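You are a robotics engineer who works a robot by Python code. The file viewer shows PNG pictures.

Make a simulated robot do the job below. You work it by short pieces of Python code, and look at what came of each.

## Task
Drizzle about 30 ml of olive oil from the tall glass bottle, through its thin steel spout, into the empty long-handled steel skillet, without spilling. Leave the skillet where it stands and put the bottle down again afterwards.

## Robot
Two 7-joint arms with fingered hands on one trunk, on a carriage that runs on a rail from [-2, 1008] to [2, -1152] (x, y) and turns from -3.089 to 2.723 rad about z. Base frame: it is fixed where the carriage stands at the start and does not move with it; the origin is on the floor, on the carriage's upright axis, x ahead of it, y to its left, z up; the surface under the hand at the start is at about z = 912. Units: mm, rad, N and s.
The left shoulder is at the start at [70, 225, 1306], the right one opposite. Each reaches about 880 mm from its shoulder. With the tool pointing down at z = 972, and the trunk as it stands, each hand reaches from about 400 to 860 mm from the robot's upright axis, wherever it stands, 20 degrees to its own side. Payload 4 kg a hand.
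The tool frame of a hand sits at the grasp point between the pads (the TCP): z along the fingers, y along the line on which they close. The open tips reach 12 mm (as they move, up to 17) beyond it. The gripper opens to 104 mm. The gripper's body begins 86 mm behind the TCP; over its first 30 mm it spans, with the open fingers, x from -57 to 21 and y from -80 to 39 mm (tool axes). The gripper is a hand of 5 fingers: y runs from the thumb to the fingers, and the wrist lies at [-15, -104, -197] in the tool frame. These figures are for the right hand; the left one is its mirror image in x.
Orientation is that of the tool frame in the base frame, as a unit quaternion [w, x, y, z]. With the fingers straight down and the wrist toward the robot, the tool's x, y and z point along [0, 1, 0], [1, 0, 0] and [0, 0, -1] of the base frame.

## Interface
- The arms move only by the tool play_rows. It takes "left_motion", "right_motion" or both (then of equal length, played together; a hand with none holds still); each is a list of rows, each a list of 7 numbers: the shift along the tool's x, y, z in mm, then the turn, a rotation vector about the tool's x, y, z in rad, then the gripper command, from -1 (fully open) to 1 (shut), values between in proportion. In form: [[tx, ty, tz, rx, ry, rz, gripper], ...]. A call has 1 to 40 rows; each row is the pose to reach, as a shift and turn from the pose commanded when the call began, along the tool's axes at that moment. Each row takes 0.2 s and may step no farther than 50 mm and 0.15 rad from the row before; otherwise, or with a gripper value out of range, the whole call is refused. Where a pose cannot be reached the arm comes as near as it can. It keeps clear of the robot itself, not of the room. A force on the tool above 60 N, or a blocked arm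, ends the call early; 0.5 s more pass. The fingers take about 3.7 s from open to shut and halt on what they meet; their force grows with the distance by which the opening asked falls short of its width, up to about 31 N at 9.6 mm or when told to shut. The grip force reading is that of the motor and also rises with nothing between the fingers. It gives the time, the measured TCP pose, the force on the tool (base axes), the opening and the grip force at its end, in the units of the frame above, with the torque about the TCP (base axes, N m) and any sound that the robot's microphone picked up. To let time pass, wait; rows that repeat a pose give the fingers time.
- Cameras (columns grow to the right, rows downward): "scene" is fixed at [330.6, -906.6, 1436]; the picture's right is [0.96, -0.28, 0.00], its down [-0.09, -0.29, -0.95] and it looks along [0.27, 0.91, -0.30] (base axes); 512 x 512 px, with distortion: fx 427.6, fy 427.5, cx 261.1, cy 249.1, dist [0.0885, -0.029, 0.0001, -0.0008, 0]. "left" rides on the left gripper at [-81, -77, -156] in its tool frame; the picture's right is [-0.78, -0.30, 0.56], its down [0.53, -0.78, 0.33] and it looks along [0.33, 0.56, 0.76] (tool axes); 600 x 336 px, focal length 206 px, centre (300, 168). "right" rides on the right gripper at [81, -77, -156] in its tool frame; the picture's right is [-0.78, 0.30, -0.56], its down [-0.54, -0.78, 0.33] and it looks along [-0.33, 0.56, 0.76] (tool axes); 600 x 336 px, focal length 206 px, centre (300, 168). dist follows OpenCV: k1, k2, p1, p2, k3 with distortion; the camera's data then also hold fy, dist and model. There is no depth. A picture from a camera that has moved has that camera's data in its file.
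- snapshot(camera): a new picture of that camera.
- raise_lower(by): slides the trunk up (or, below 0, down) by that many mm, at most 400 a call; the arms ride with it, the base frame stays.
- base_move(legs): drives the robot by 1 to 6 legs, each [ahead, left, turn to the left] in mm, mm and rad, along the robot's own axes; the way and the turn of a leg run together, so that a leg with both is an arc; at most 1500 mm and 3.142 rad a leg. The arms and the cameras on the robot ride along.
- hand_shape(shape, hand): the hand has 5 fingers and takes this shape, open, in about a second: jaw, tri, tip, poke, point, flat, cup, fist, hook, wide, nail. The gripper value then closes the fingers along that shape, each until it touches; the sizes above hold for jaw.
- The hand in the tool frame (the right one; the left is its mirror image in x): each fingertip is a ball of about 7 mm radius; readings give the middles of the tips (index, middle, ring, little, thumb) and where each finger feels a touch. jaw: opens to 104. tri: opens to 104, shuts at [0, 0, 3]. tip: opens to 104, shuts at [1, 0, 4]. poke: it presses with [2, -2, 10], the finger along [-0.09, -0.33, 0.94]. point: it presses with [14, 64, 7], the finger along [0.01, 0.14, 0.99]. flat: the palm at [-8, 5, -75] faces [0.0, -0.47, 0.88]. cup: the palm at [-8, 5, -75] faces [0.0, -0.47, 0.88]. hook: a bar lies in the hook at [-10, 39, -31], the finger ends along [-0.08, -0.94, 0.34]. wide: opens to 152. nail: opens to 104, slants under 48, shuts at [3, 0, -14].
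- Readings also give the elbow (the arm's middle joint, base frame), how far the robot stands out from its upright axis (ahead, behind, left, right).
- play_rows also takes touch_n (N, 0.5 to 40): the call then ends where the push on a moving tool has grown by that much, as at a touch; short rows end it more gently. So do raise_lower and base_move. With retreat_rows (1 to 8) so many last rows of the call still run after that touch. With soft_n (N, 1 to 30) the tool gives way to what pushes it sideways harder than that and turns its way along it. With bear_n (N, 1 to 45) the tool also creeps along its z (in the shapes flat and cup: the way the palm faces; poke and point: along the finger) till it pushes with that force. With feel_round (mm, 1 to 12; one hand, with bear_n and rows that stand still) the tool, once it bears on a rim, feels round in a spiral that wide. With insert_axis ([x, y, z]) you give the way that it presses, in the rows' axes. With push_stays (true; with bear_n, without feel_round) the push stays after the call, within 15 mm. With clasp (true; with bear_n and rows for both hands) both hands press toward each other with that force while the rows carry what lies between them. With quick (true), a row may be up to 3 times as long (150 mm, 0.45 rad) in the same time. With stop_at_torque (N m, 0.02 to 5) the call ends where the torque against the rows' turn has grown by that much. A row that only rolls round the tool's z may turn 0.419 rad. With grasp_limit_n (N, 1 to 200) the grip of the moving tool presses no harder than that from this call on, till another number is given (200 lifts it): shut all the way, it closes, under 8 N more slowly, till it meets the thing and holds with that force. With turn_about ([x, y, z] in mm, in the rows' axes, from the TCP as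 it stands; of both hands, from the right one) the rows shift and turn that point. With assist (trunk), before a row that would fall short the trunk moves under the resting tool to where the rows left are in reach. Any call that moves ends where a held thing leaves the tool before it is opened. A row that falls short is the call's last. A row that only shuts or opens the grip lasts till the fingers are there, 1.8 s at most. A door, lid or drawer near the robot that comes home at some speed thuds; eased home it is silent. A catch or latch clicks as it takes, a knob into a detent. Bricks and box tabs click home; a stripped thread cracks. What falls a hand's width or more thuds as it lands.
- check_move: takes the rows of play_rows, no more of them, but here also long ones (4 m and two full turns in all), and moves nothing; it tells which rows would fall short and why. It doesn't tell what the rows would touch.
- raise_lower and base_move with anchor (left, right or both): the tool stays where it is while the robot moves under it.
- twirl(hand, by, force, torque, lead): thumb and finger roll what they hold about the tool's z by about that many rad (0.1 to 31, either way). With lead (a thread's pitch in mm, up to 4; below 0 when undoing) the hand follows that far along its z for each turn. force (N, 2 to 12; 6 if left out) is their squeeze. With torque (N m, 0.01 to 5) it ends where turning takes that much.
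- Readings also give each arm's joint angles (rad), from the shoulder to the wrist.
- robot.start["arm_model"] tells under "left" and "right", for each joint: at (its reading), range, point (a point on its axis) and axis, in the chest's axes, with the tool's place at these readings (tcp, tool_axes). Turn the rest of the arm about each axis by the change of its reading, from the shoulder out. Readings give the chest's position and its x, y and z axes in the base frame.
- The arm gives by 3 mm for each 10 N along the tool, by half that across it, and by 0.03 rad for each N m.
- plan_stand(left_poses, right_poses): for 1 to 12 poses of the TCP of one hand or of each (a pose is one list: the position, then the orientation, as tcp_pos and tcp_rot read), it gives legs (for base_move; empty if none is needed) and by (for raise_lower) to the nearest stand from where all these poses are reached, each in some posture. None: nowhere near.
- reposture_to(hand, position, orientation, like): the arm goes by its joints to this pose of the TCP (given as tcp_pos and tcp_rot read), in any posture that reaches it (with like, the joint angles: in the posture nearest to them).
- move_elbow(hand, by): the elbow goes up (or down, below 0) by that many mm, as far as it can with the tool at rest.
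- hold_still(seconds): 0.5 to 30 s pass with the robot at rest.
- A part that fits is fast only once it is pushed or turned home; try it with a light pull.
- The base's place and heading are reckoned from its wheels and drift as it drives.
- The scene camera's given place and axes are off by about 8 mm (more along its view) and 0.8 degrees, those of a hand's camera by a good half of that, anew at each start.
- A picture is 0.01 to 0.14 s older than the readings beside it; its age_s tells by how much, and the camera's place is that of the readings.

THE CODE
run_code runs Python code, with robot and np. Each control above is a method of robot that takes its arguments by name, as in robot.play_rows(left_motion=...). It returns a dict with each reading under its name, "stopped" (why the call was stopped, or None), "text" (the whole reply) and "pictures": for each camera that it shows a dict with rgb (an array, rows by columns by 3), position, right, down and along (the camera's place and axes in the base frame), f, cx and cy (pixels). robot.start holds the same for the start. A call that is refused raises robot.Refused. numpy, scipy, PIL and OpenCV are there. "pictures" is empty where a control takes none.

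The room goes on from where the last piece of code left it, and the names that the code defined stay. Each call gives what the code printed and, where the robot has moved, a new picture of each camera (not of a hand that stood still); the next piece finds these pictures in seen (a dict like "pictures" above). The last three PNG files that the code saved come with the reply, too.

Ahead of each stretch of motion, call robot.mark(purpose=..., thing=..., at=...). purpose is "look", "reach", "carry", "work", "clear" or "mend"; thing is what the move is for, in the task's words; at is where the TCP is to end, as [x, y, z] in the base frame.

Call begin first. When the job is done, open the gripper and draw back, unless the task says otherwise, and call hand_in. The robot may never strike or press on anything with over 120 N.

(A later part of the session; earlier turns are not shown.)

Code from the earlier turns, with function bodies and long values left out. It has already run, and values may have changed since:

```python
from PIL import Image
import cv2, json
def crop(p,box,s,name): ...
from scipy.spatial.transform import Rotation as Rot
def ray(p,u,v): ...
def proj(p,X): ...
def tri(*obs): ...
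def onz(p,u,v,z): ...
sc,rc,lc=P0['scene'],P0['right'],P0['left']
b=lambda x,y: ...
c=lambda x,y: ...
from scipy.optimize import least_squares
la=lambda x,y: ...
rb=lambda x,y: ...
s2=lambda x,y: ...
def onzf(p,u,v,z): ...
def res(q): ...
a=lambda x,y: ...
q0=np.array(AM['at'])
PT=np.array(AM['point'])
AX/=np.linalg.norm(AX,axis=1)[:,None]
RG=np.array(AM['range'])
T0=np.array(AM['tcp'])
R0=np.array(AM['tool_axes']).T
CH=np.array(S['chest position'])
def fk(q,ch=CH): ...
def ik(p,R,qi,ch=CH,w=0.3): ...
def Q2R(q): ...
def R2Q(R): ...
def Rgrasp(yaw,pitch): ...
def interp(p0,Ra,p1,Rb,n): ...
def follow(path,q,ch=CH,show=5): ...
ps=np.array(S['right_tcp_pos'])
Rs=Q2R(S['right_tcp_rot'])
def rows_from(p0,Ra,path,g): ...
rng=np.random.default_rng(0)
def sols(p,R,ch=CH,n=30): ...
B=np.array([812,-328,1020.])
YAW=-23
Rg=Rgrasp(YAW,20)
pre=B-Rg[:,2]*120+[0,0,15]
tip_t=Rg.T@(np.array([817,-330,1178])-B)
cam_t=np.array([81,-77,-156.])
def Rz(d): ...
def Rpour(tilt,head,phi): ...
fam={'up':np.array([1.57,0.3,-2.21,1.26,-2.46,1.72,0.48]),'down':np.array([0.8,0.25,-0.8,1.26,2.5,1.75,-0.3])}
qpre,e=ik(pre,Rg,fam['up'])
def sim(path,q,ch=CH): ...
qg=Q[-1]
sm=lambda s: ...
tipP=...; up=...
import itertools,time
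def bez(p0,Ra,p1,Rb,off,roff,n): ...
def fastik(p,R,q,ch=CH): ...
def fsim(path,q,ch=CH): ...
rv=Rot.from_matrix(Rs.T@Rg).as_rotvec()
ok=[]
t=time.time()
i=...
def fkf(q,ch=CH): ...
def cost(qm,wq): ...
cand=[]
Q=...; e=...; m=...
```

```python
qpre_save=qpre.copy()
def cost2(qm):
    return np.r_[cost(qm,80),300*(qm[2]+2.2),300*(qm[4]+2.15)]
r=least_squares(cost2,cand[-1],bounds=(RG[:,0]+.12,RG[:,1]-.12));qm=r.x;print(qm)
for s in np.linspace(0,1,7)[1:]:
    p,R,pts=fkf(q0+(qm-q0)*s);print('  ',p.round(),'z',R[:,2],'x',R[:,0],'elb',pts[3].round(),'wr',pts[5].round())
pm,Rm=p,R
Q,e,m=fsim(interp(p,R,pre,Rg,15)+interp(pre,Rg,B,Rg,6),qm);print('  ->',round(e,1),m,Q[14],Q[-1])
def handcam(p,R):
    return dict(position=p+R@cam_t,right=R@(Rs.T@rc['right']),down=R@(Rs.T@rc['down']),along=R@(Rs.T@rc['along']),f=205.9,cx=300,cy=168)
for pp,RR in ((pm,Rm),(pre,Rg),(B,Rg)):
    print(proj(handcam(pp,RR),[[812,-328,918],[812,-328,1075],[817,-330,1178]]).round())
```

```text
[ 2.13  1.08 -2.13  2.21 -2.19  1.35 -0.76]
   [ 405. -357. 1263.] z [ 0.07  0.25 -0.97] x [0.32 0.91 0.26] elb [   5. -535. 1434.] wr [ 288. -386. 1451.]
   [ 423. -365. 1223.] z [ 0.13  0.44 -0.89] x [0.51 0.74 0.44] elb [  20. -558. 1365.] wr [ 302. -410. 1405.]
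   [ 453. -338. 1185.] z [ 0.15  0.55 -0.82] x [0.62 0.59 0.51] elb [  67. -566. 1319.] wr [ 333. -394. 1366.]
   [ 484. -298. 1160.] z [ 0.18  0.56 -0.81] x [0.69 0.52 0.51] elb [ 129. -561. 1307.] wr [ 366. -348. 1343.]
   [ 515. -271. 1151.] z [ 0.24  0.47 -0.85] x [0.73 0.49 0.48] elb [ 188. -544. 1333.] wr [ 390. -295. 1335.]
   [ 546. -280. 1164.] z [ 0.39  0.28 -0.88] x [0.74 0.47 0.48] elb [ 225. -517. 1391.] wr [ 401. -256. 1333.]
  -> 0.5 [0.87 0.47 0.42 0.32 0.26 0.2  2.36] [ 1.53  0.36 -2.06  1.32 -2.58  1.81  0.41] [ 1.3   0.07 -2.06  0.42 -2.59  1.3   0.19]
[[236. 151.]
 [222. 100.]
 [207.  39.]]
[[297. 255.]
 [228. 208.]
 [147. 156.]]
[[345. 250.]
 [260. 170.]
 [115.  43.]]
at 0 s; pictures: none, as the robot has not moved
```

```python
robot.mark(purpose="reach",thing="tall glass bottle of olive oil",at=[812,-328,1020])
r=robot.reposture_to(hand='right',position=[float(v) for v in pm],orientation=[float(v) for v in R2Q(Rm)],like=[float(v) for v in qm])
print(r['text']);last=r
```

```text
time_s: 4.1
left_tcp_pos: [508.9, 94.0, 1239.0]
left_tcp_rot: [0.0, 0.707, 0.707, 0.0]
left_wrist_force: [0.9, -0.7, 0.4]
left_wrist_torque: [0.01, -0.01, 0.04]
left_gripper_width: 103.5
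left_finger_force: 0.0
left_shape: jaw
left_fingertips: [[-6.6, 58.7, 3.2], [11.3, 59.3, 4.1], [28.3, 60.7, -0.1], [43.4, 57.6, -19.2], [0.0, -59.3, 1.3]]
left_joint angles: [1.525, 0.588, -1.091, 2.053, 1.082, -1.857, 1.253]
left_elbow: [363.8, 400.5, 1303.2]
right_tcp_pos: [546.8, -279.7, 1164.4]
right_tcp_rot: [-0.083, 0.929, 0.274, 0.236]
right_wrist_force: [-1.2, -0.6, 0.4]
right_wrist_torque: [-0.02, 0.0, 0.06]
right_gripper_width: 103.6
right_finger_force: 0.1
right_shape: jaw
right_fingertips: [[6.2, 57.7, 2.3], [-10.5, 58.2, 4.0], [-27.8, 59.0, 0.7], [-43.2, 57.1, -18.6], [0.3, -59.1, 1.9]]
right_joint angles: [2.065, 1.1, -2.051, 2.208, -2.201, 1.377, -0.787]
right_elbow: [223.7, -521.4, 1380.5]
trunk travel left (down, up): [-801.0, 139.0]
robot x, y, heading: [-0.5, 0.5, 0.002]
stands out: [596.0, 228.0, 1228.0, 1373.0]
chest position: [-0.4, -1.2, 1306.4]
chest axes: [[1.0, 0.0, 0.0], [0.0, 1.0, 0.0002], [0.0, -0.0002, 1.0]]
at 4 s; pictures: scene, right
```

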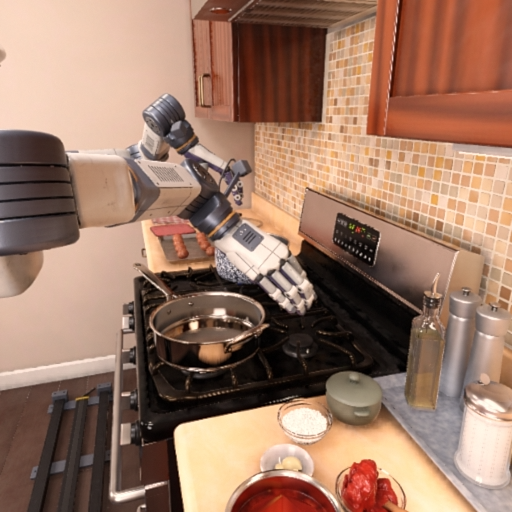

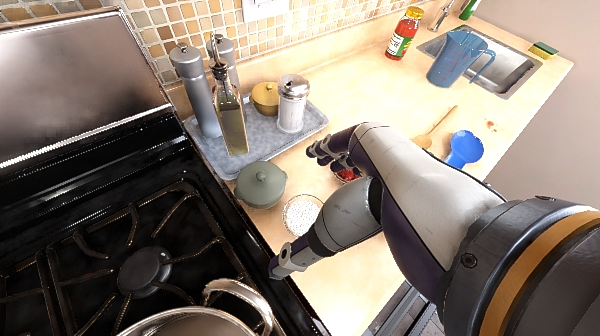

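```python
P1=dict(seen);r1=P1['right']
crop(r1,(160,20,320,220),6,'a.png')
def cur(r): return np.array(r['right_tcp_pos']),Q2R(r['right_tcp_rot'])
pc,Rc=cur(last)
def carry(up,pf,head,phi,n,t1=50):
    h0=YAW+phi
    return [(up+(pf-up)*s+[0,0,40*np.sin(np.pi*s)],Rpour(t1*sm(s*2),h0+(head-h0)*s,phi)) for s in np.linspace(0,1,n+1)[1:]]
for head,phi in ((100,0),(115,5),(115,15)):
    Rf=Rpour(120,head,phi);pf=tipP-Rf@tip_t
    path=interp(pc,Rc,pre,Rg,8)+interp(pre,Rg,B,Rg,3)+interp(B,Rg,up,Rg,2)+carry(up,pf,head,phi,15)+[(pf,Rpour(t,head,phi)) for t in np.linspace(60,140,9)]
    print(head,phi,robot.check_move(right_motion=rows_from(pc,Rc,path,-1))['text'][:300])
```

```text
100 0 every row is in reach
right fingertips at the last pose, as now bent (base frame): [[550.0, -174.0, 1147.0], [552.0, -180.0, 1163.0], [553.0, -182.0, 1180.0], [549.0, -170.0, 1200.0], [435.0, -195.0, 1153.0]]
115 5 every row is in reach
right fingertips at the last pose, as now bent (base frame): [[577.0, -145.0, 1150.0], [581.0, -151.0, 1166.0], [581.0, -153.0, 1183.0], [572.0, -144.0, 1203.0], [475.0, -202.0, 1150.0]]
115 15 every row is in reach
right fingertips at the last pose, as now bent (base frame): [[572.0, -139.0, 1156.0], [575.0, -145.0, 1172.0], [574.0, -148.0, 1189.0], [562.0, -141.0, 1209.0], [479.0, -209.0, 1143.0]]
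at 4 s; pictures: scene, a.png
```

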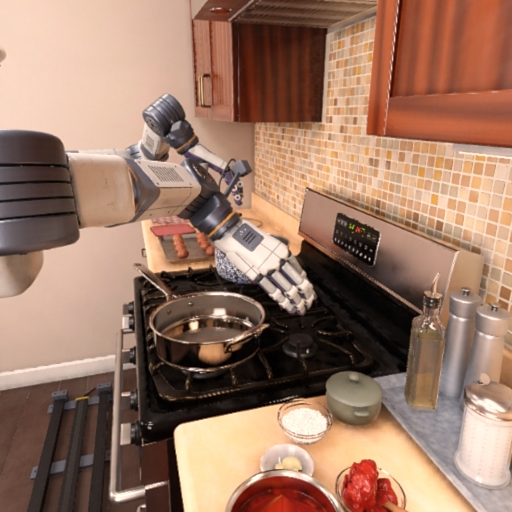

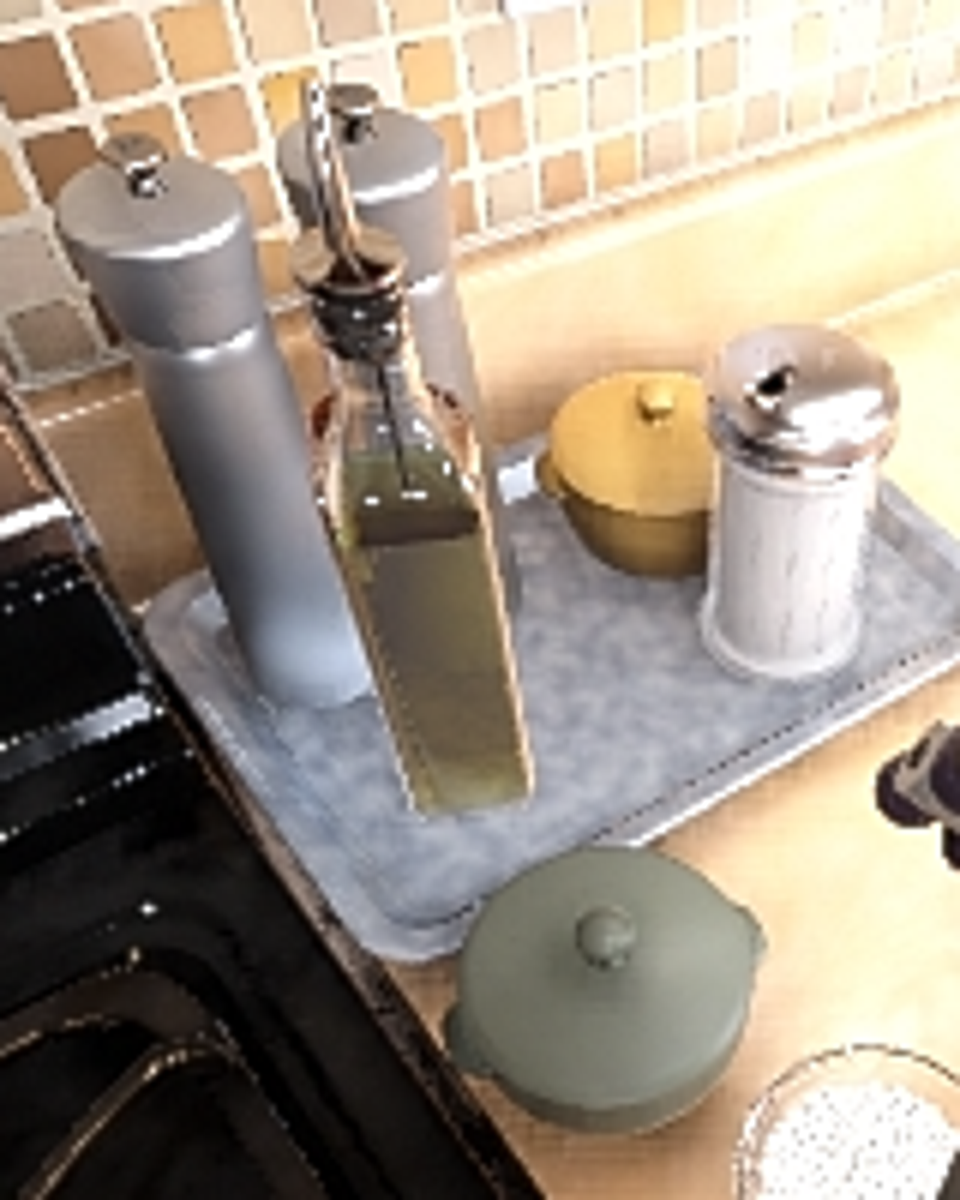

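```python
d=lambda x,y:(r1,160+x/6-.5,20+y/6-.5)
sa=lambda x,y:(sc,400+x/14-.5,265+y/14-.5)
ra=lambda x,y:(rc,270+x/14-.5,60+y/14-.5)
sb=lambda x,y:(sc,390+x/10-.5,300+y/10-.5)
OBS={'tip':[sa(545,115),ra(925,122),d(320,80)],
'cap':[sa(465,415),ra(762,280),d(349,256)],
'mill1':[b(770,195),c(622,182),d(133,150)],
'mill2':[b(915,272),c(719,280),d(350,96)],
'green':[b(212,632),c(314,646),la(716,142),d(606,934)],
'FL':[sb(148,955),ra(70,825),la(452,164),d(412,824)],
'FR':[sb(195,1085),ra(188,980),la(560,126),d(536,802)],
'BR':[sb(458,1108)],
'burner':[a(751,850),la(186,552),rb(912,262),(r1,139,270)],
}
def camid(p): return 0 if 'dist' in p else (1 if p is lc else 2)
def corr(p,c6):
    M=np.c_[p['right'],p['down'],p['along']];M2=M@Rot.from_rotvec(c6[:3]).as_matrix()
    return dict(p,position=p['position']+M@c6[3:],right=M2[:,0],down=M2[:,1],along=M2[:,2])
def bundle(OBS):
    names=[k for k in OBS if k not in('FL','FR','BR','BL','cap')]
    x0=np.r_[np.zeros(18),[812,-328,916,46,-23,222],np.concatenate([tri(*OBS[k])[0] for k in names])]
    def pts(x):
        cx,cy,z,w,yaw,h=x[18:24];R=Rz(yaw);c0=np.array([cx,cy,z])
        D={k:x[24+3*i:27+3*i] for i,k in enumerate(names)}
        D.update(FL=c0+R@[-w/2,w/2,0],FR=c0+R@[-w/2,-w/2,0],BR=c0+R@[w/2,-w/2,0],BL=c0+R@[w/2,w/2,0],cap=c0+[0,0,h]);return D
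    sig=np.r_[[.009]*3,5,5,8,[.005]*3,3,3,4,[.005]*3,3,3,4]
    def f(x):
        D=pts(x);r=list(x[:18]/sig)+[(x[20]-916)/3]
        for k,ob in OBS.items():
            for p,u,v in ob:
                i=camid(p);r+=list((proj(corr(p,x[6*i:6*i+6]),D[k])[0]-[u,v])/0.6)
        return np.array(r)
    r=least_squares(f,x0,loss='soft_l1');print(r.cost,np.abs(r.fun[19:]).max()*.6);print((r.x[:18]/sig).reshape(3,6));print('bottle',r.x[18:24])
    for k,v in pts(r.x).items():print(k,v)
    return r.x
X=bundle(OBS)
```

```text
15.832888006339882 2.3184664142646056
[[ 0.06  0.03 -0.4  -0.41 -0.05 -1.29]
 [ 0.48  1.66 -0.56  0.3  -0.5  -1.43]
 [-0.67  0.22 -0.18 -1.09  2.    0.7 ]]
bottle [ 811.98 -330.69  916.49   45.51  -24.22  219.68]
tip [ 814.5  -334.61 1177.17]
mill1 [ 899.33 -308.61 1127.78]
mill2 [ 899.75 -375.21 1126.99]
green [ 679.81 -313.12  982.68]
burner [676.07 -62.61 920.73]
FL [ 800.56 -300.6   916.49]
FR [ 781.89 -342.11  916.49]
BR [ 823.39 -360.78  916.49]
BL [ 842.07 -319.28  916.49]
cap [ 811.98 -330.69 1136.17]
at 4 s; pictures: none, as the robot has not moved
```

```python
YAW=-24;B=np.array([812,-330.7,1020.]);Rg=Rgrasp(YAW,20)
pre=B-Rg[:,2]*85+[0,0,10]
def ease(n,a=0.25):
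    t=np.linspace(0,1,2001);v=np.minimum(1,np.minimum(t,1-t)/a);v=np.sin(v*np.pi/2)**1.0;s=np.cumsum(v);s/=s[-1]
    return np.interp(np.linspace(0,1,n+1)[1:],t,s)
def line(p0,Ra,p1,Rb,n,off=(0,0,0)):
    rv=Rot.from_matrix(Ra.T@Rb).as_rotvec()
    return [(p0+(p1-p0)*s+4*s*(1-s)*np.array(off),Ra@Rot.from_rotvec(rv*s).as_matrix()) for s in ease(n)]
cmd=[pm,Rm]
def brief(r):
    return '\n'.join(l for l in r['text'].split('\n') if not l.startswith(('left_','stands','chest axes','trunk travel')))
def go(path,g,quiet=False,**kw):
    global last,cmd
    r=robot.play_rows(right_motion=rows_from(cmd[0],cmd[1],path,g),**kw);last=r
    cmd=list(path[-1]) if r['stopped'] is None else list(cur(r))
    if not quiet or r['stopped']:
        p,R=cur(r);print('stopped:',r['stopped']);print(brief(r));print('err',p-path[-1][0],Rot.from_matrix(R@path[-1][1].T).as_rotvec().round(3).tolist())
    return r
r=go(line(cmd[0],cmd[1],pre,Rg,12),np.linspace(-1,-0.65,12))
```

```text
stopped: None
time_s: 7.0
right_tcp_pos: [739.3, -297.2, 1059.0]
right_tcp_rot: [0.119, 0.802, -0.17, 0.56]
right_wrist_force: [0.1, 0.1, -0.7]
right_wrist_torque: [0.02, -0.01, 0.01]
right_gripper_width: 85.1
right_finger_force: 0.1
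right_shape: jaw
right_fingertips: [[5.6, 49.7, 3.8], [-11.7, 49.1, 4.4], [-27.2, 50.9, -0.3], [-41.6, 47.1, -13.7], [0.8, -48.1, 3.0]]
right_joint angles: [1.497, 0.3, -2.11, 1.129, -2.546, 1.688, 0.386]
right_elbow: [399.5, -311.5, 1271.5]
right joints allow a turn about the tool's z of: [4.538, -0.873]
robot x, y, heading: [-0.5, 0.5, 0.002]
chest position: [-0.5, -1.1, 1306.6]
err [ 0.27  1.01 -0.07] [0.001, 0.002, 0.001]
at 7 s; pictures: scene, right
```

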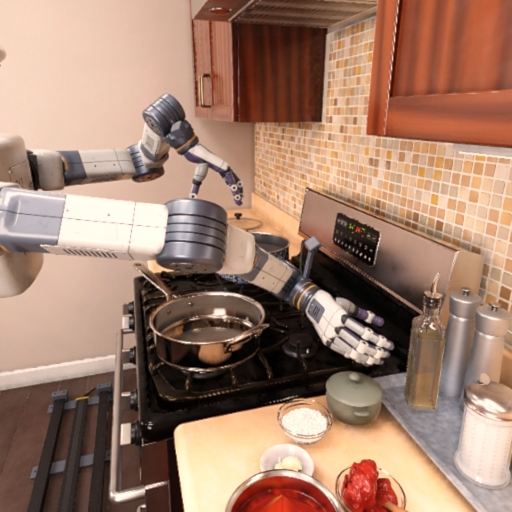

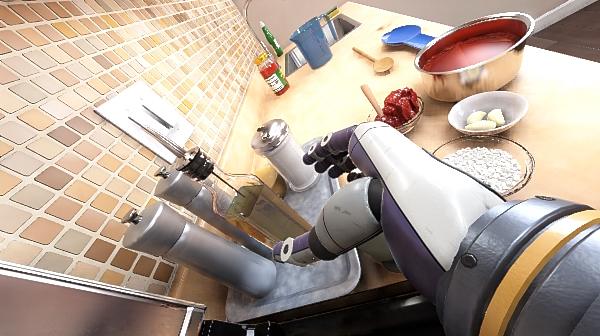

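```python
P2=dict(seen);r2=P2['right']
from PIL import ImageDraw
def bottle_lines(c0,R,w=45.5,levels=(0,150)):
    L=[];cs=[np.array([sx*w/2,sy*w/2,0]) for sx,sy in((-1,1),(-1,-1),(1,-1),(1,1))]
    for h in levels:
        for i in range(4):L.append((c0+R@(cs[i]+[0,0,h]),c0+R@(cs[(i+1)%4]+[0,0,h])))
    for i in range(4):L.append((c0+R@cs[i],c0+R@(cs[i]+[0,0,165])))
    L.append((c0+R@[0,0,219.7],c0+R@[4,0,261]))
    for t in np.linspace(0,2*np.pi,17)[:-1]:
        L.append((c0+R@[14*np.cos(t),14*np.sin(t),219.7],c0+R@[14*np.cos(t+.39),14*np.sin(t+.39),219.7]))
    return L
def overlay(p,box,s,name,L):
    im=Image.fromarray(p['rgb']).crop(box);im=im.resize((int(im.width*s),int(im.height*s)),Image.BICUBIC);dr=ImageDraw.Draw(im)
    for A_,B_ in L:
        uv=(proj(p,[A_,B_])+.5-box[:2])*s;dr.line([tuple(uv[0]),tuple(uv[1])],fill=(0,255,255),width=1)
    im.save(name)
L=bottle_lines(X[18:21],Rz(X[22]))
overlay(corr(r2,X[12:18]),(110,100,340,280),5,'a.png',L)
crop(r2,(110,100,340,280),5,'b.png')
overlay(corr(P2['scene'],X[:6]),(300,260,470,430),6,'c.png',L)
```

```text
at 7 s; pictures: a.png, b.png, c.png
```

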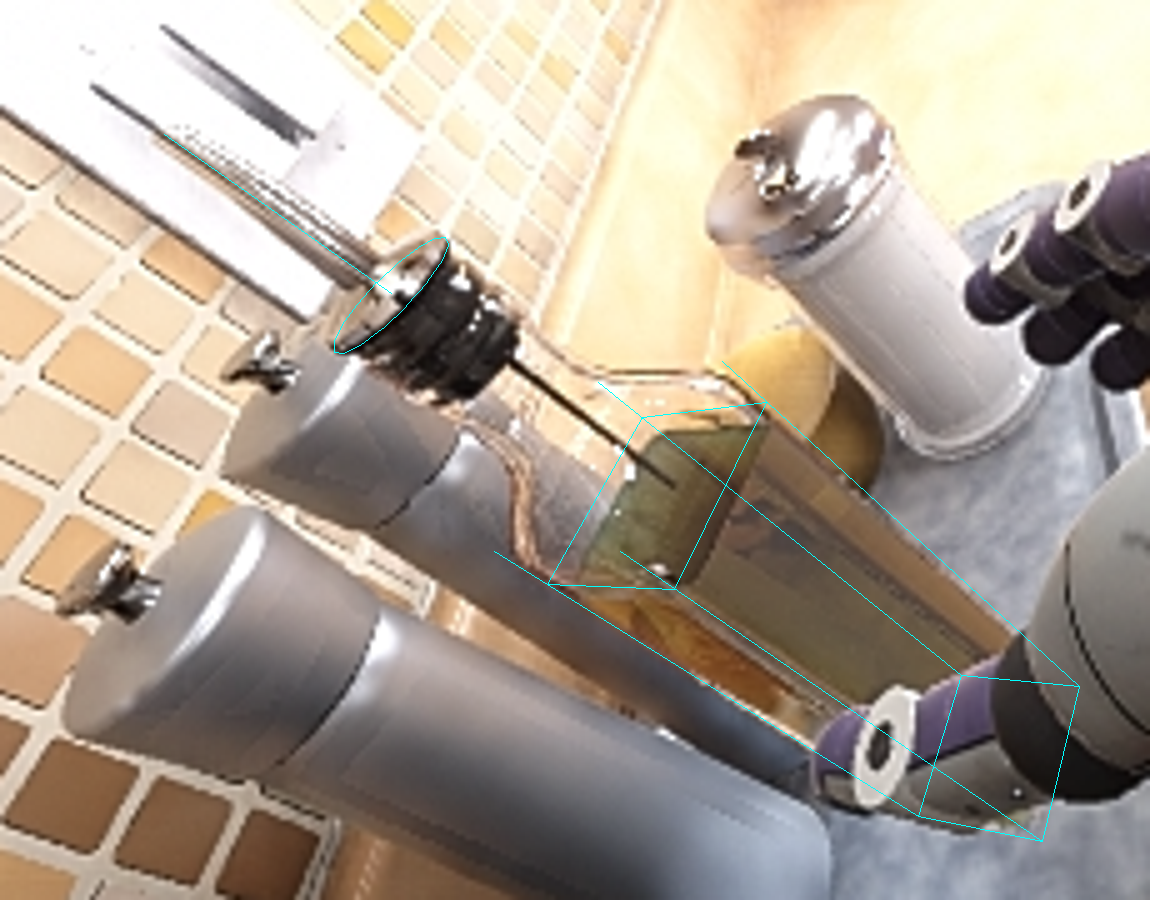

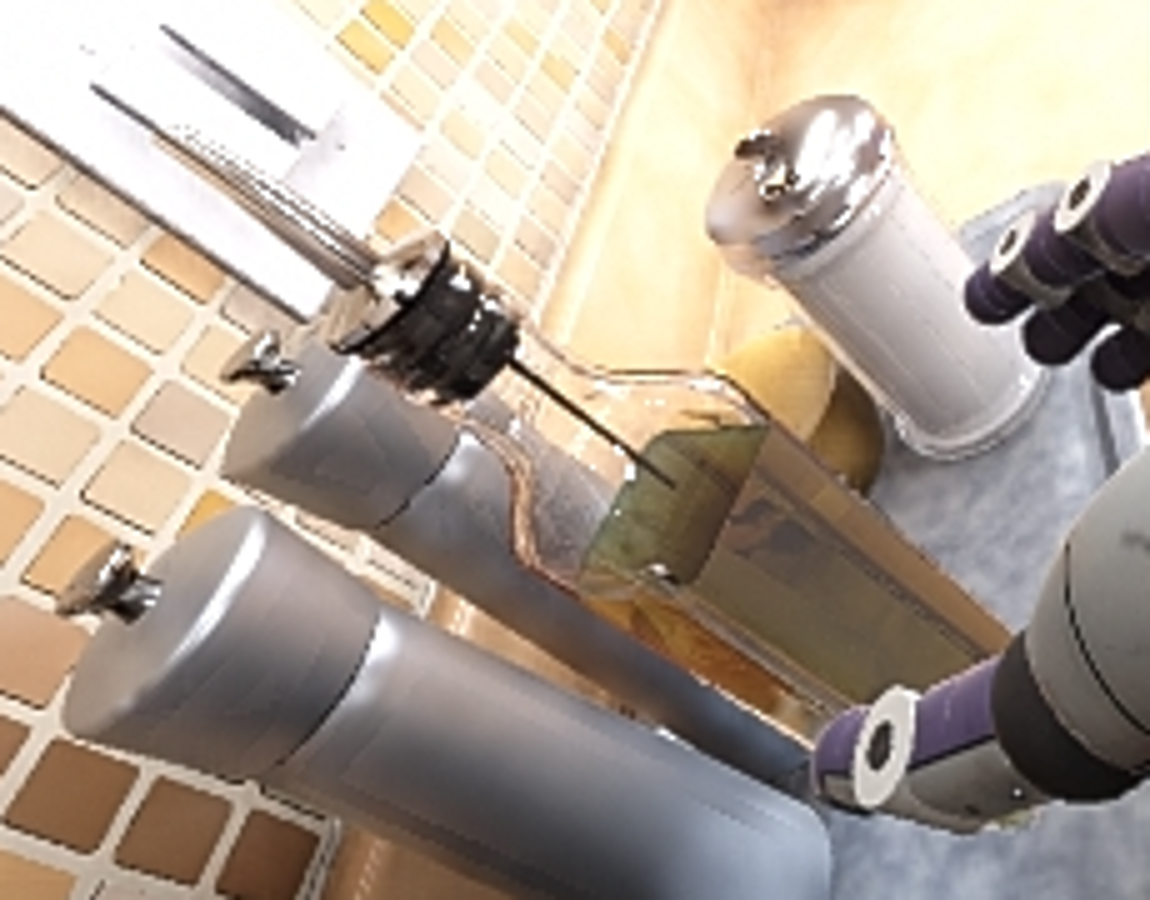

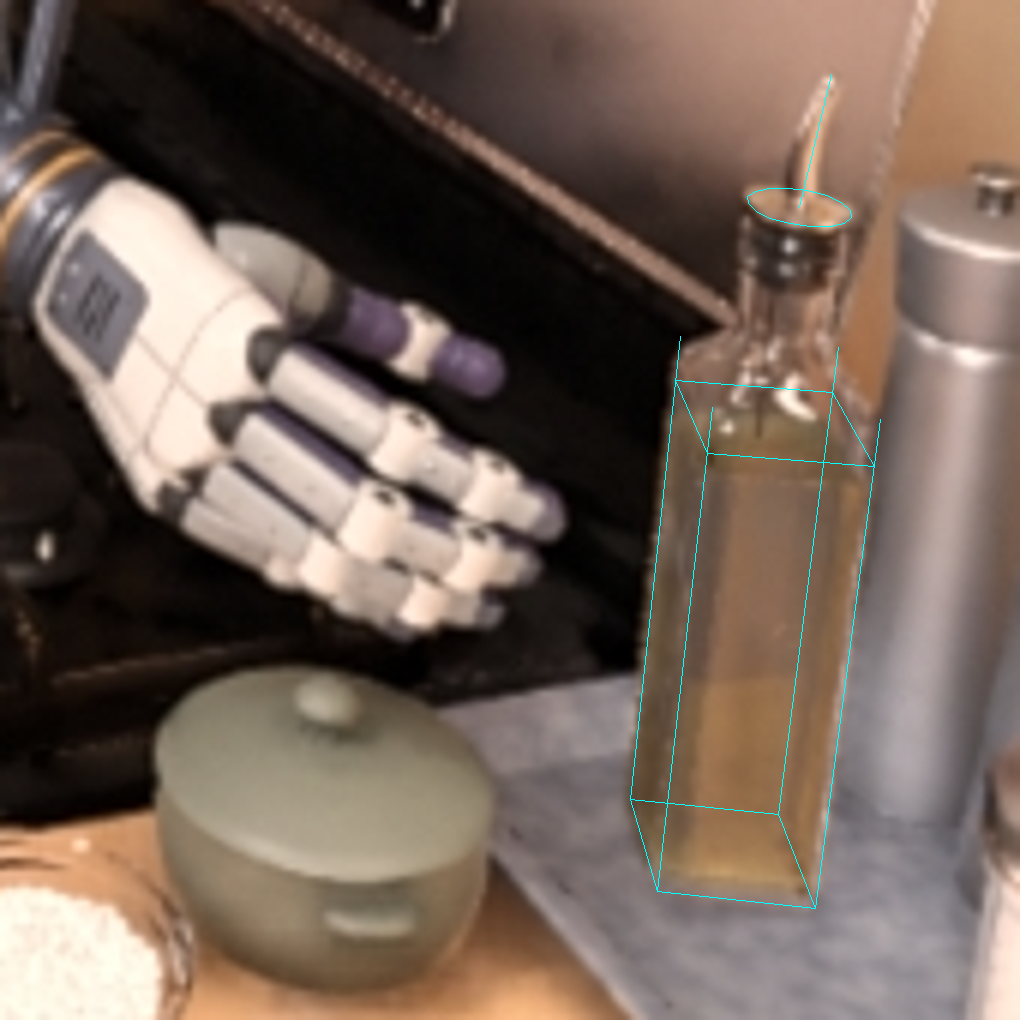

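```python
G=B+[0,0,-4]+Rz(YAW)@[1,-0.7,0]
robot.mark(purpose="reach",thing="tall glass bottle of olive oil",at=[float(v) for v in G.round()])
path=line(cmd[0],cmd[1],G,Rg,8,off=(0,0,4))
r=go(path+[path[-1]]*3,list(np.linspace(-0.65,-0.4,8))+[1,1,1])
P3=r['pictures']
crop(P3['scene'],(320,260,490,430),6,'c.png')
crop(P3['right'],(80,10,420,300),3.5,'b.png')
```

```text
stopped: None
time_s: 11.3
right_tcp_pos: [811.5, -331.3, 1015.6]
right_tcp_rot: [0.12, 0.803, -0.168, 0.558]
right_wrist_force: [0.4, 1.0, 0.4]
right_mean force: [0.36, -0.02, 0.05]
right_wrist_torque: [-0.05, 0.04, -0.02]
right_gripper_width: 36.2
right_finger_force: 31.4
right_shape: jaw
right_fingertips: [[5.5, 25.7, 3.8], [-11.5, 27.0, 3.7], [-28.5, 26.1, 0.0], [-42.7, 39.7, -11.8], [1.2, -31.0, 2.7]]
right_touch: [[5.8, 21.5, 3.8], [-10.5, 22.0, 3.3], [-28.2, 21.7, 0.3], -, [1.7, -26.9, 2.8]]
right_joint angles: [1.286, 0.047, -2.103, 0.353, -2.541, 1.281, 0.176]
right_elbow: [395.7, -221.1, 1201.1]
right joints allow a turn about the tool's z of: [6.283, -0.873]
robot x, y, heading: [-0.5, 0.5, 0.002]
chest position: [-0.3, -0.9, 1306.6]
err [-1.13  0.45 -0.4 ] [-0.002, 0.008, 0.003]
Traceback (most recent call last):
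  File "code17", line 7, in <module>
    crop(P3['scene'],(320,260,490,430),6,'c.png')
         ~~^^^^^^^^^
KeyError: 'scene'
at 11 s; pictures: scene, right
```

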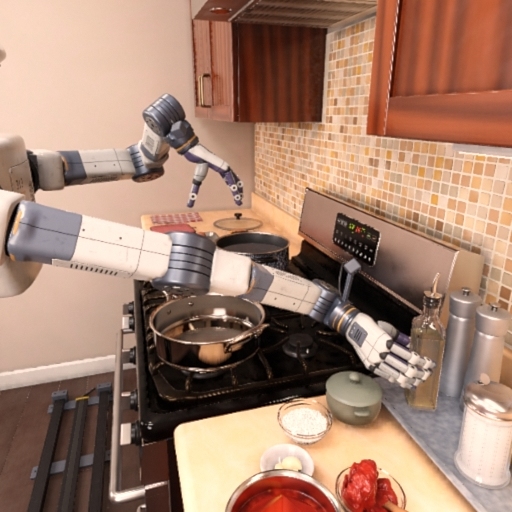

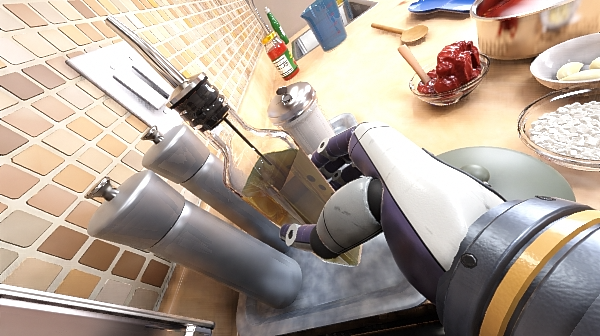

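```python
P3=dict(seen);pG,RG_=cur(last)
overlay(corr(P3['scene'],X[:6]),(320,260,490,430),6,'c.png',L)
overlay(corr(P3['right'],X[12:18]),(80,0,420,300),3.5,'b.png',L)
crop(P3['right'],(200,110,380,280),6,'a.png')
```

```text
at 11 s; pictures: c.png, b.png, a.png
```

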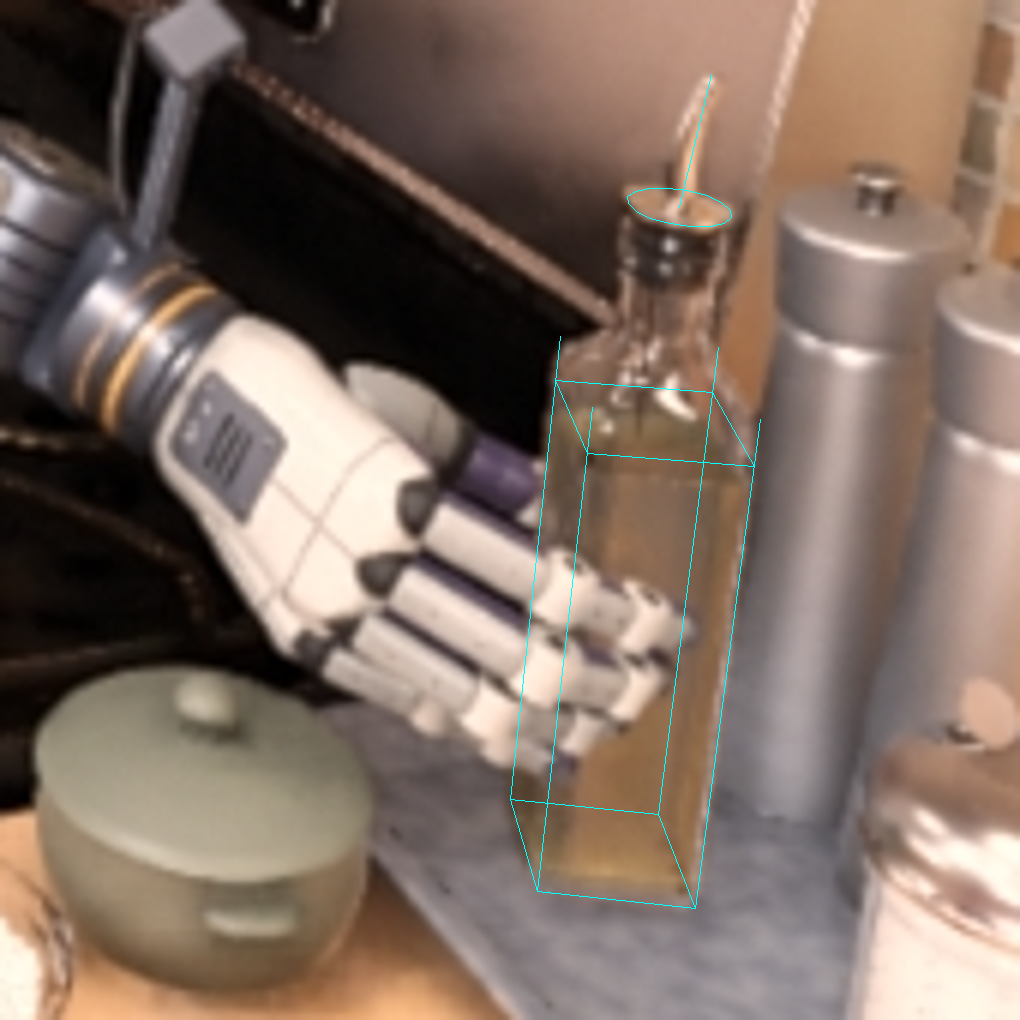

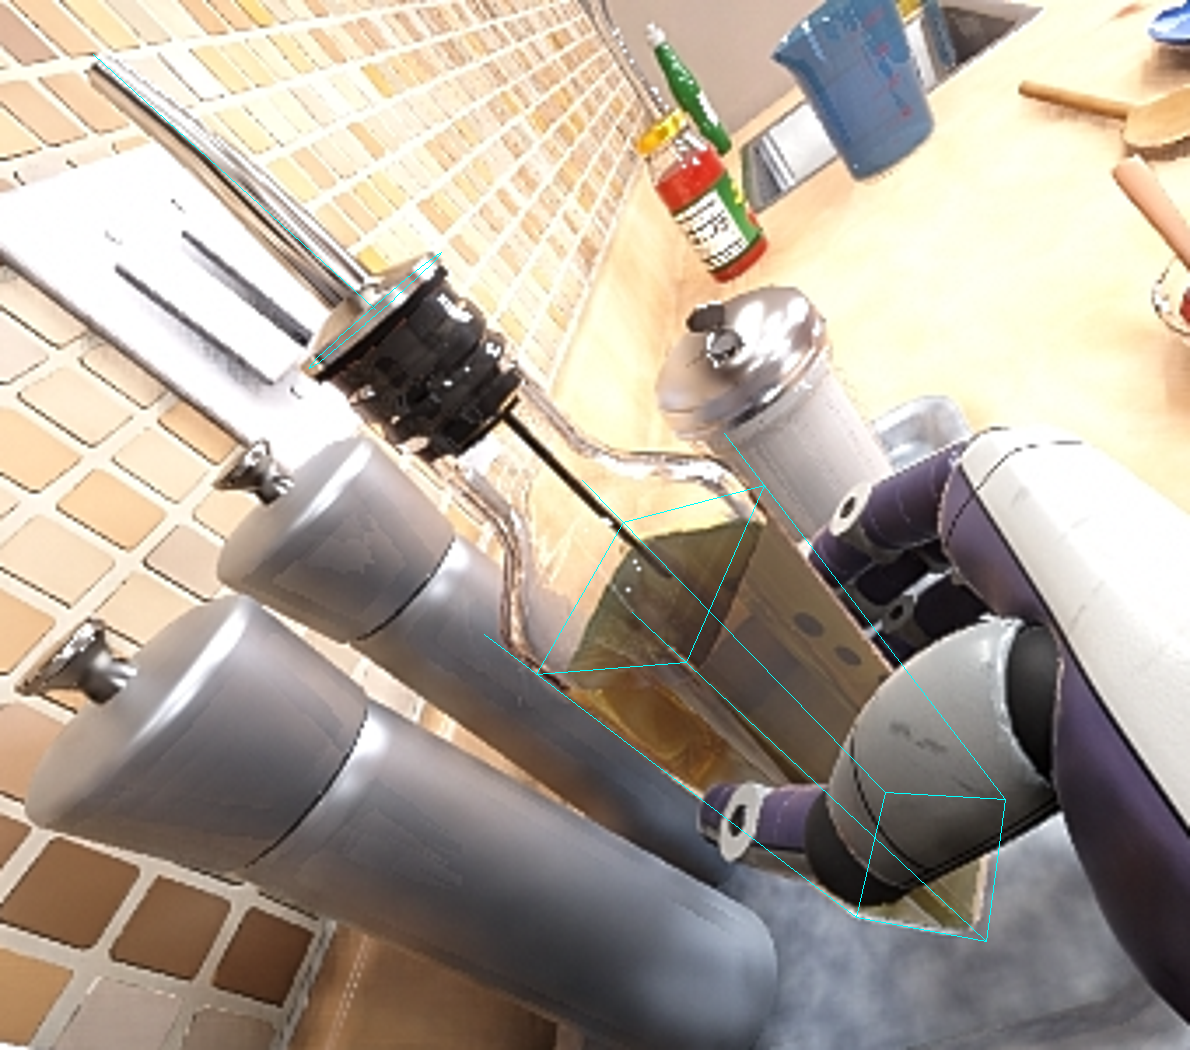

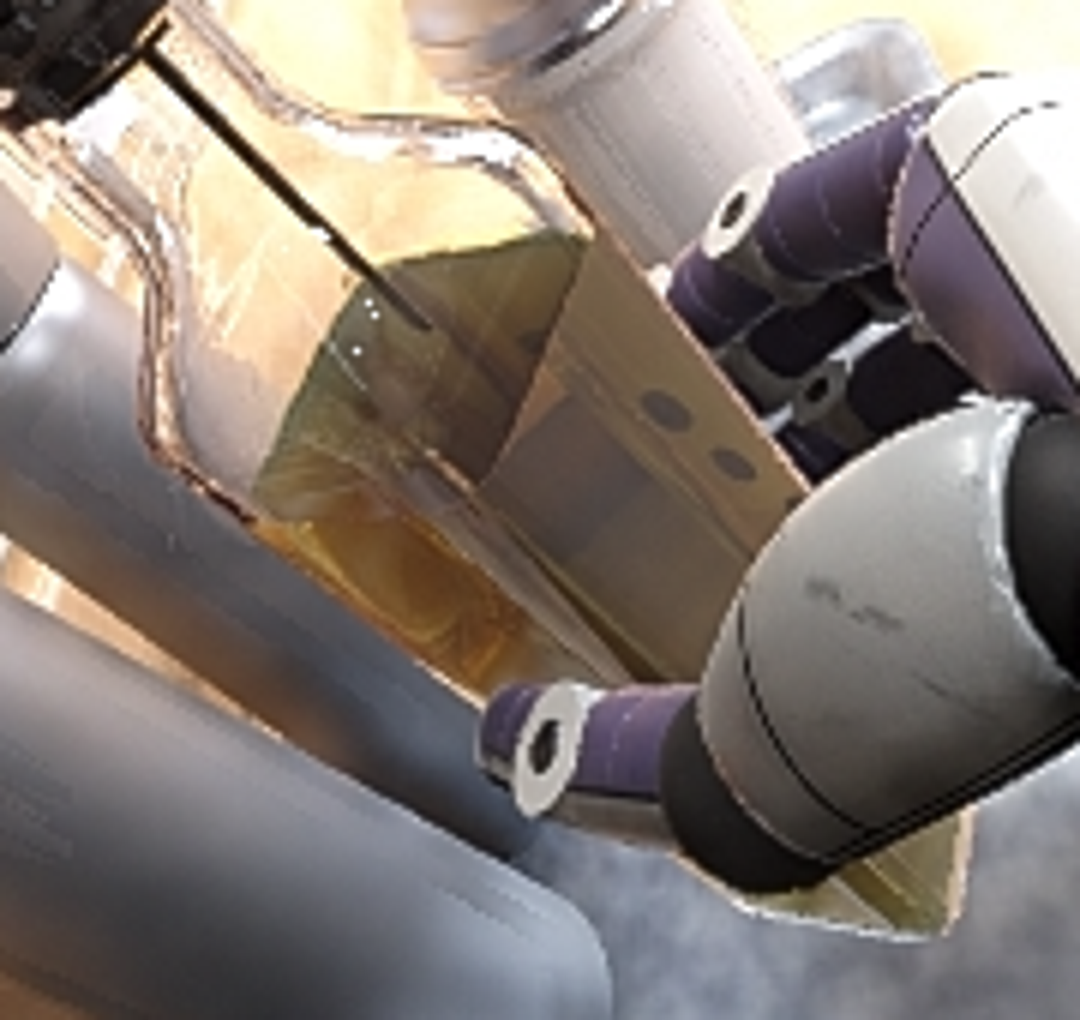

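```python
tip_t=RG_.T@(np.array([815,-333.5,1177.])-pG)
base_t=RG_.T@(X[18:21]-pG);Rb_t=RG_.T@Rz(X[22]);print(tip_t,base_t)
robot.mark(purpose="carry",thing="tall glass bottle of olive oil",at=[520,-170,1170])
up=G+[-25,10,115]
r=go(line(G,Rg,up,Rg,9,off=(5,-2,0)),1)
for i in range(4):
    r=robot.hold_still(seconds=1);print(r['time_s'],r['right_mean force'],r['right_wrist_force'],r['right_wrist_torque'],r.get('left_mean force'))
print(r['text'])
```

```text
[152.75   1.44 -52.28] [-92.86  -1.27  34.64]
stopped: None
time_s: 14.1
right_tcp_pos: [787.4, -322.0, 1131.7]
right_tcp_rot: [0.12, 0.802, -0.168, 0.56]
right_wrist_force: [0.2, 0.4, -4.6]
right_wrist_torque: [-0.05, -0.01, 0.03]
right_gripper_width: 35.8
right_finger_force: 31.2
right_shape: jaw
right_fingertips: [[5.5, 25.7, 3.8], [-11.5, 27.0, 3.7], [-28.5, 26.1, 0.0], [-42.7, 39.7, -11.8], [0.6, -31.3, 3.4]]
right_touch: [[6.2, 21.7, 4.2], [-11.2, 21.3, 4.3], [-28.1, 22.5, -1.0], -, [0.2, -27.1, 2.8]]
right_joint angles: [1.595, 0.29, -2.086, 0.979, -2.513, 1.587, 0.206]
right_elbow: [399.0, -306.4, 1307.8]
right joints allow a turn about the tool's z of: [4.538, -1.047]
robot x, y, heading: [-0.5, 0.5, 0.002]
chest position: [1.2, -0.4, 1306.3]
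err [-0.23 -0.25  0.7 ] [-0.003, 0.003, 0.003]
15.1 [-0.16, 0.01, -5.18] [-1.3, 0.1, -5.4] [-0.02, 0.01, -0.02] [-0.04, -0.25, 0.07]
16.1 [-0.05, 0.09, -5.06] [-0.4, 0.9, -5.0] [-0.01, 0.02, -0.02] [-0.01, 0.1, -0.25]
17.1 [-0.02, -0.08, -5.23] [0.0, 0.1, -5.9] [-0.03, 0.02, 0.05] [-0.28, 0.04, 0.09]
18.1 [0.07, -0.03, -5.11] [0.8, -0.3, -5.7] [0.0, -0.01, 0.02] [-0.1, 0.0, 0.21]
time_s: 18.1
left_tcp_pos: [508.9, 95.4, 1237.9]
left_tcp_rot: [0.0, 0.707, 0.707, 0.0]
left_wrist_force: [-0.2, 0.1, -0.2]
left_mean force: [-0.1, 0.0, 0.21]
left_wrist_torque: [-0.01, 0.02, -0.01]
left_gripper_width: 103.5
left_finger_force: 0.1
left_shape: jaw
left_fingertips: [[-6.6, 58.7, 3.2], [11.3, 59.3, 4.1], [28.3, 60.7, -0.1], [43.4, 57.6, -19.2], [0.0, -59.3, 1.3]]
left_joint angles: [1.525, 0.588, -1.091, 2.053, 1.082, -1.857, 1.253]
left_elbow: [363.8, 400.5, 1303.2]
right_tcp_pos: [788.0, -322.5, 1131.9]
right_tcp_rot: [0.12, 0.802, -0.168, 0.56]
right_wrist_force: [0.8, -0.3, -5.7]
right_mean force: [0.07, -0.03, -5.11]
right_wrist_torque: [0.0, -0.01, 0.02]
right_gripper_width: 35.5
right_finger_force: 30.6
right_shape: jaw
right_fingertips: [[5.5, 25.7, 3.8], [-11.5, 27.0, 3.7], [-27.1, 27.5, 0.0], [-42.7, 39.7, -11.8], [0.6, -31.3, 3.4]]
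right_touch: [[6.0, 22.0, 3.5], [-10.8, 22.5, 3.6], [-26.9, 22.0, 0.6], -, [-0.5, -25.7, 3.0]]
right_joint angles: [1.595, 0.288, -2.086, 0.977, -2.512, 1.587, 0.204]
right_elbow: [398.3, -306.1, 1303.4]
trunk travel left (down, up): [-801.0, 139.0]
robot x, y, heading: [-0.5, 0.5, 0.002]
stands out: [816.0, 228.0, 1228.0, 1373.0]
chest position: [1.2, -0.4, 1306.3]
chest axes: [[1.0, 0.0, -0.0008], [0.0, 1.0, 0.0003], [0.0008, -0.0003, 1.0]]
at 18 s; pictures: scene, right
```

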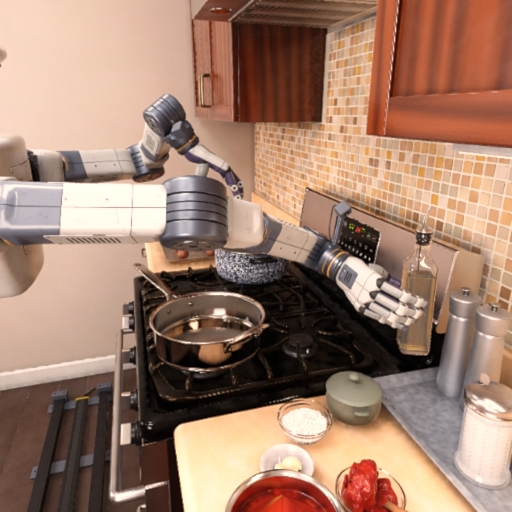

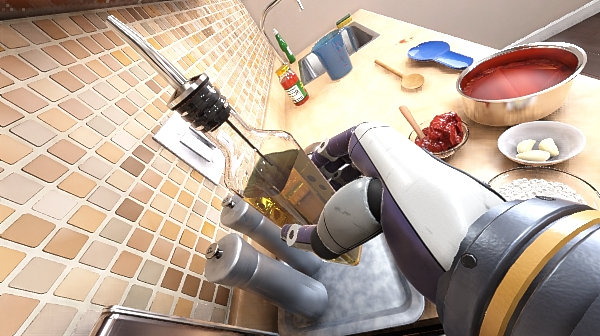

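```python
def snap(cam,n=1):
    ps_=[robot.snapshot(camera=cam)['pictures'][cam] for _ in range(n)]
    return dict(ps_[-1],rgb=np.mean([p['rgb'] for p in ps_],0).astype(np.uint8))
P4={k:snap(k,4) for k in('scene','right','left')};pose4=cur(last)
crop(P4['right'],(220,120,340,230),10,'a.png')
crop(P4['scene'],(380,205,460,365),8,'b.png')
crop(r2,(205,165,275,235),14,'c.png')
```

```text
at 18 s; pictures: a.png, b.png, c.png
```

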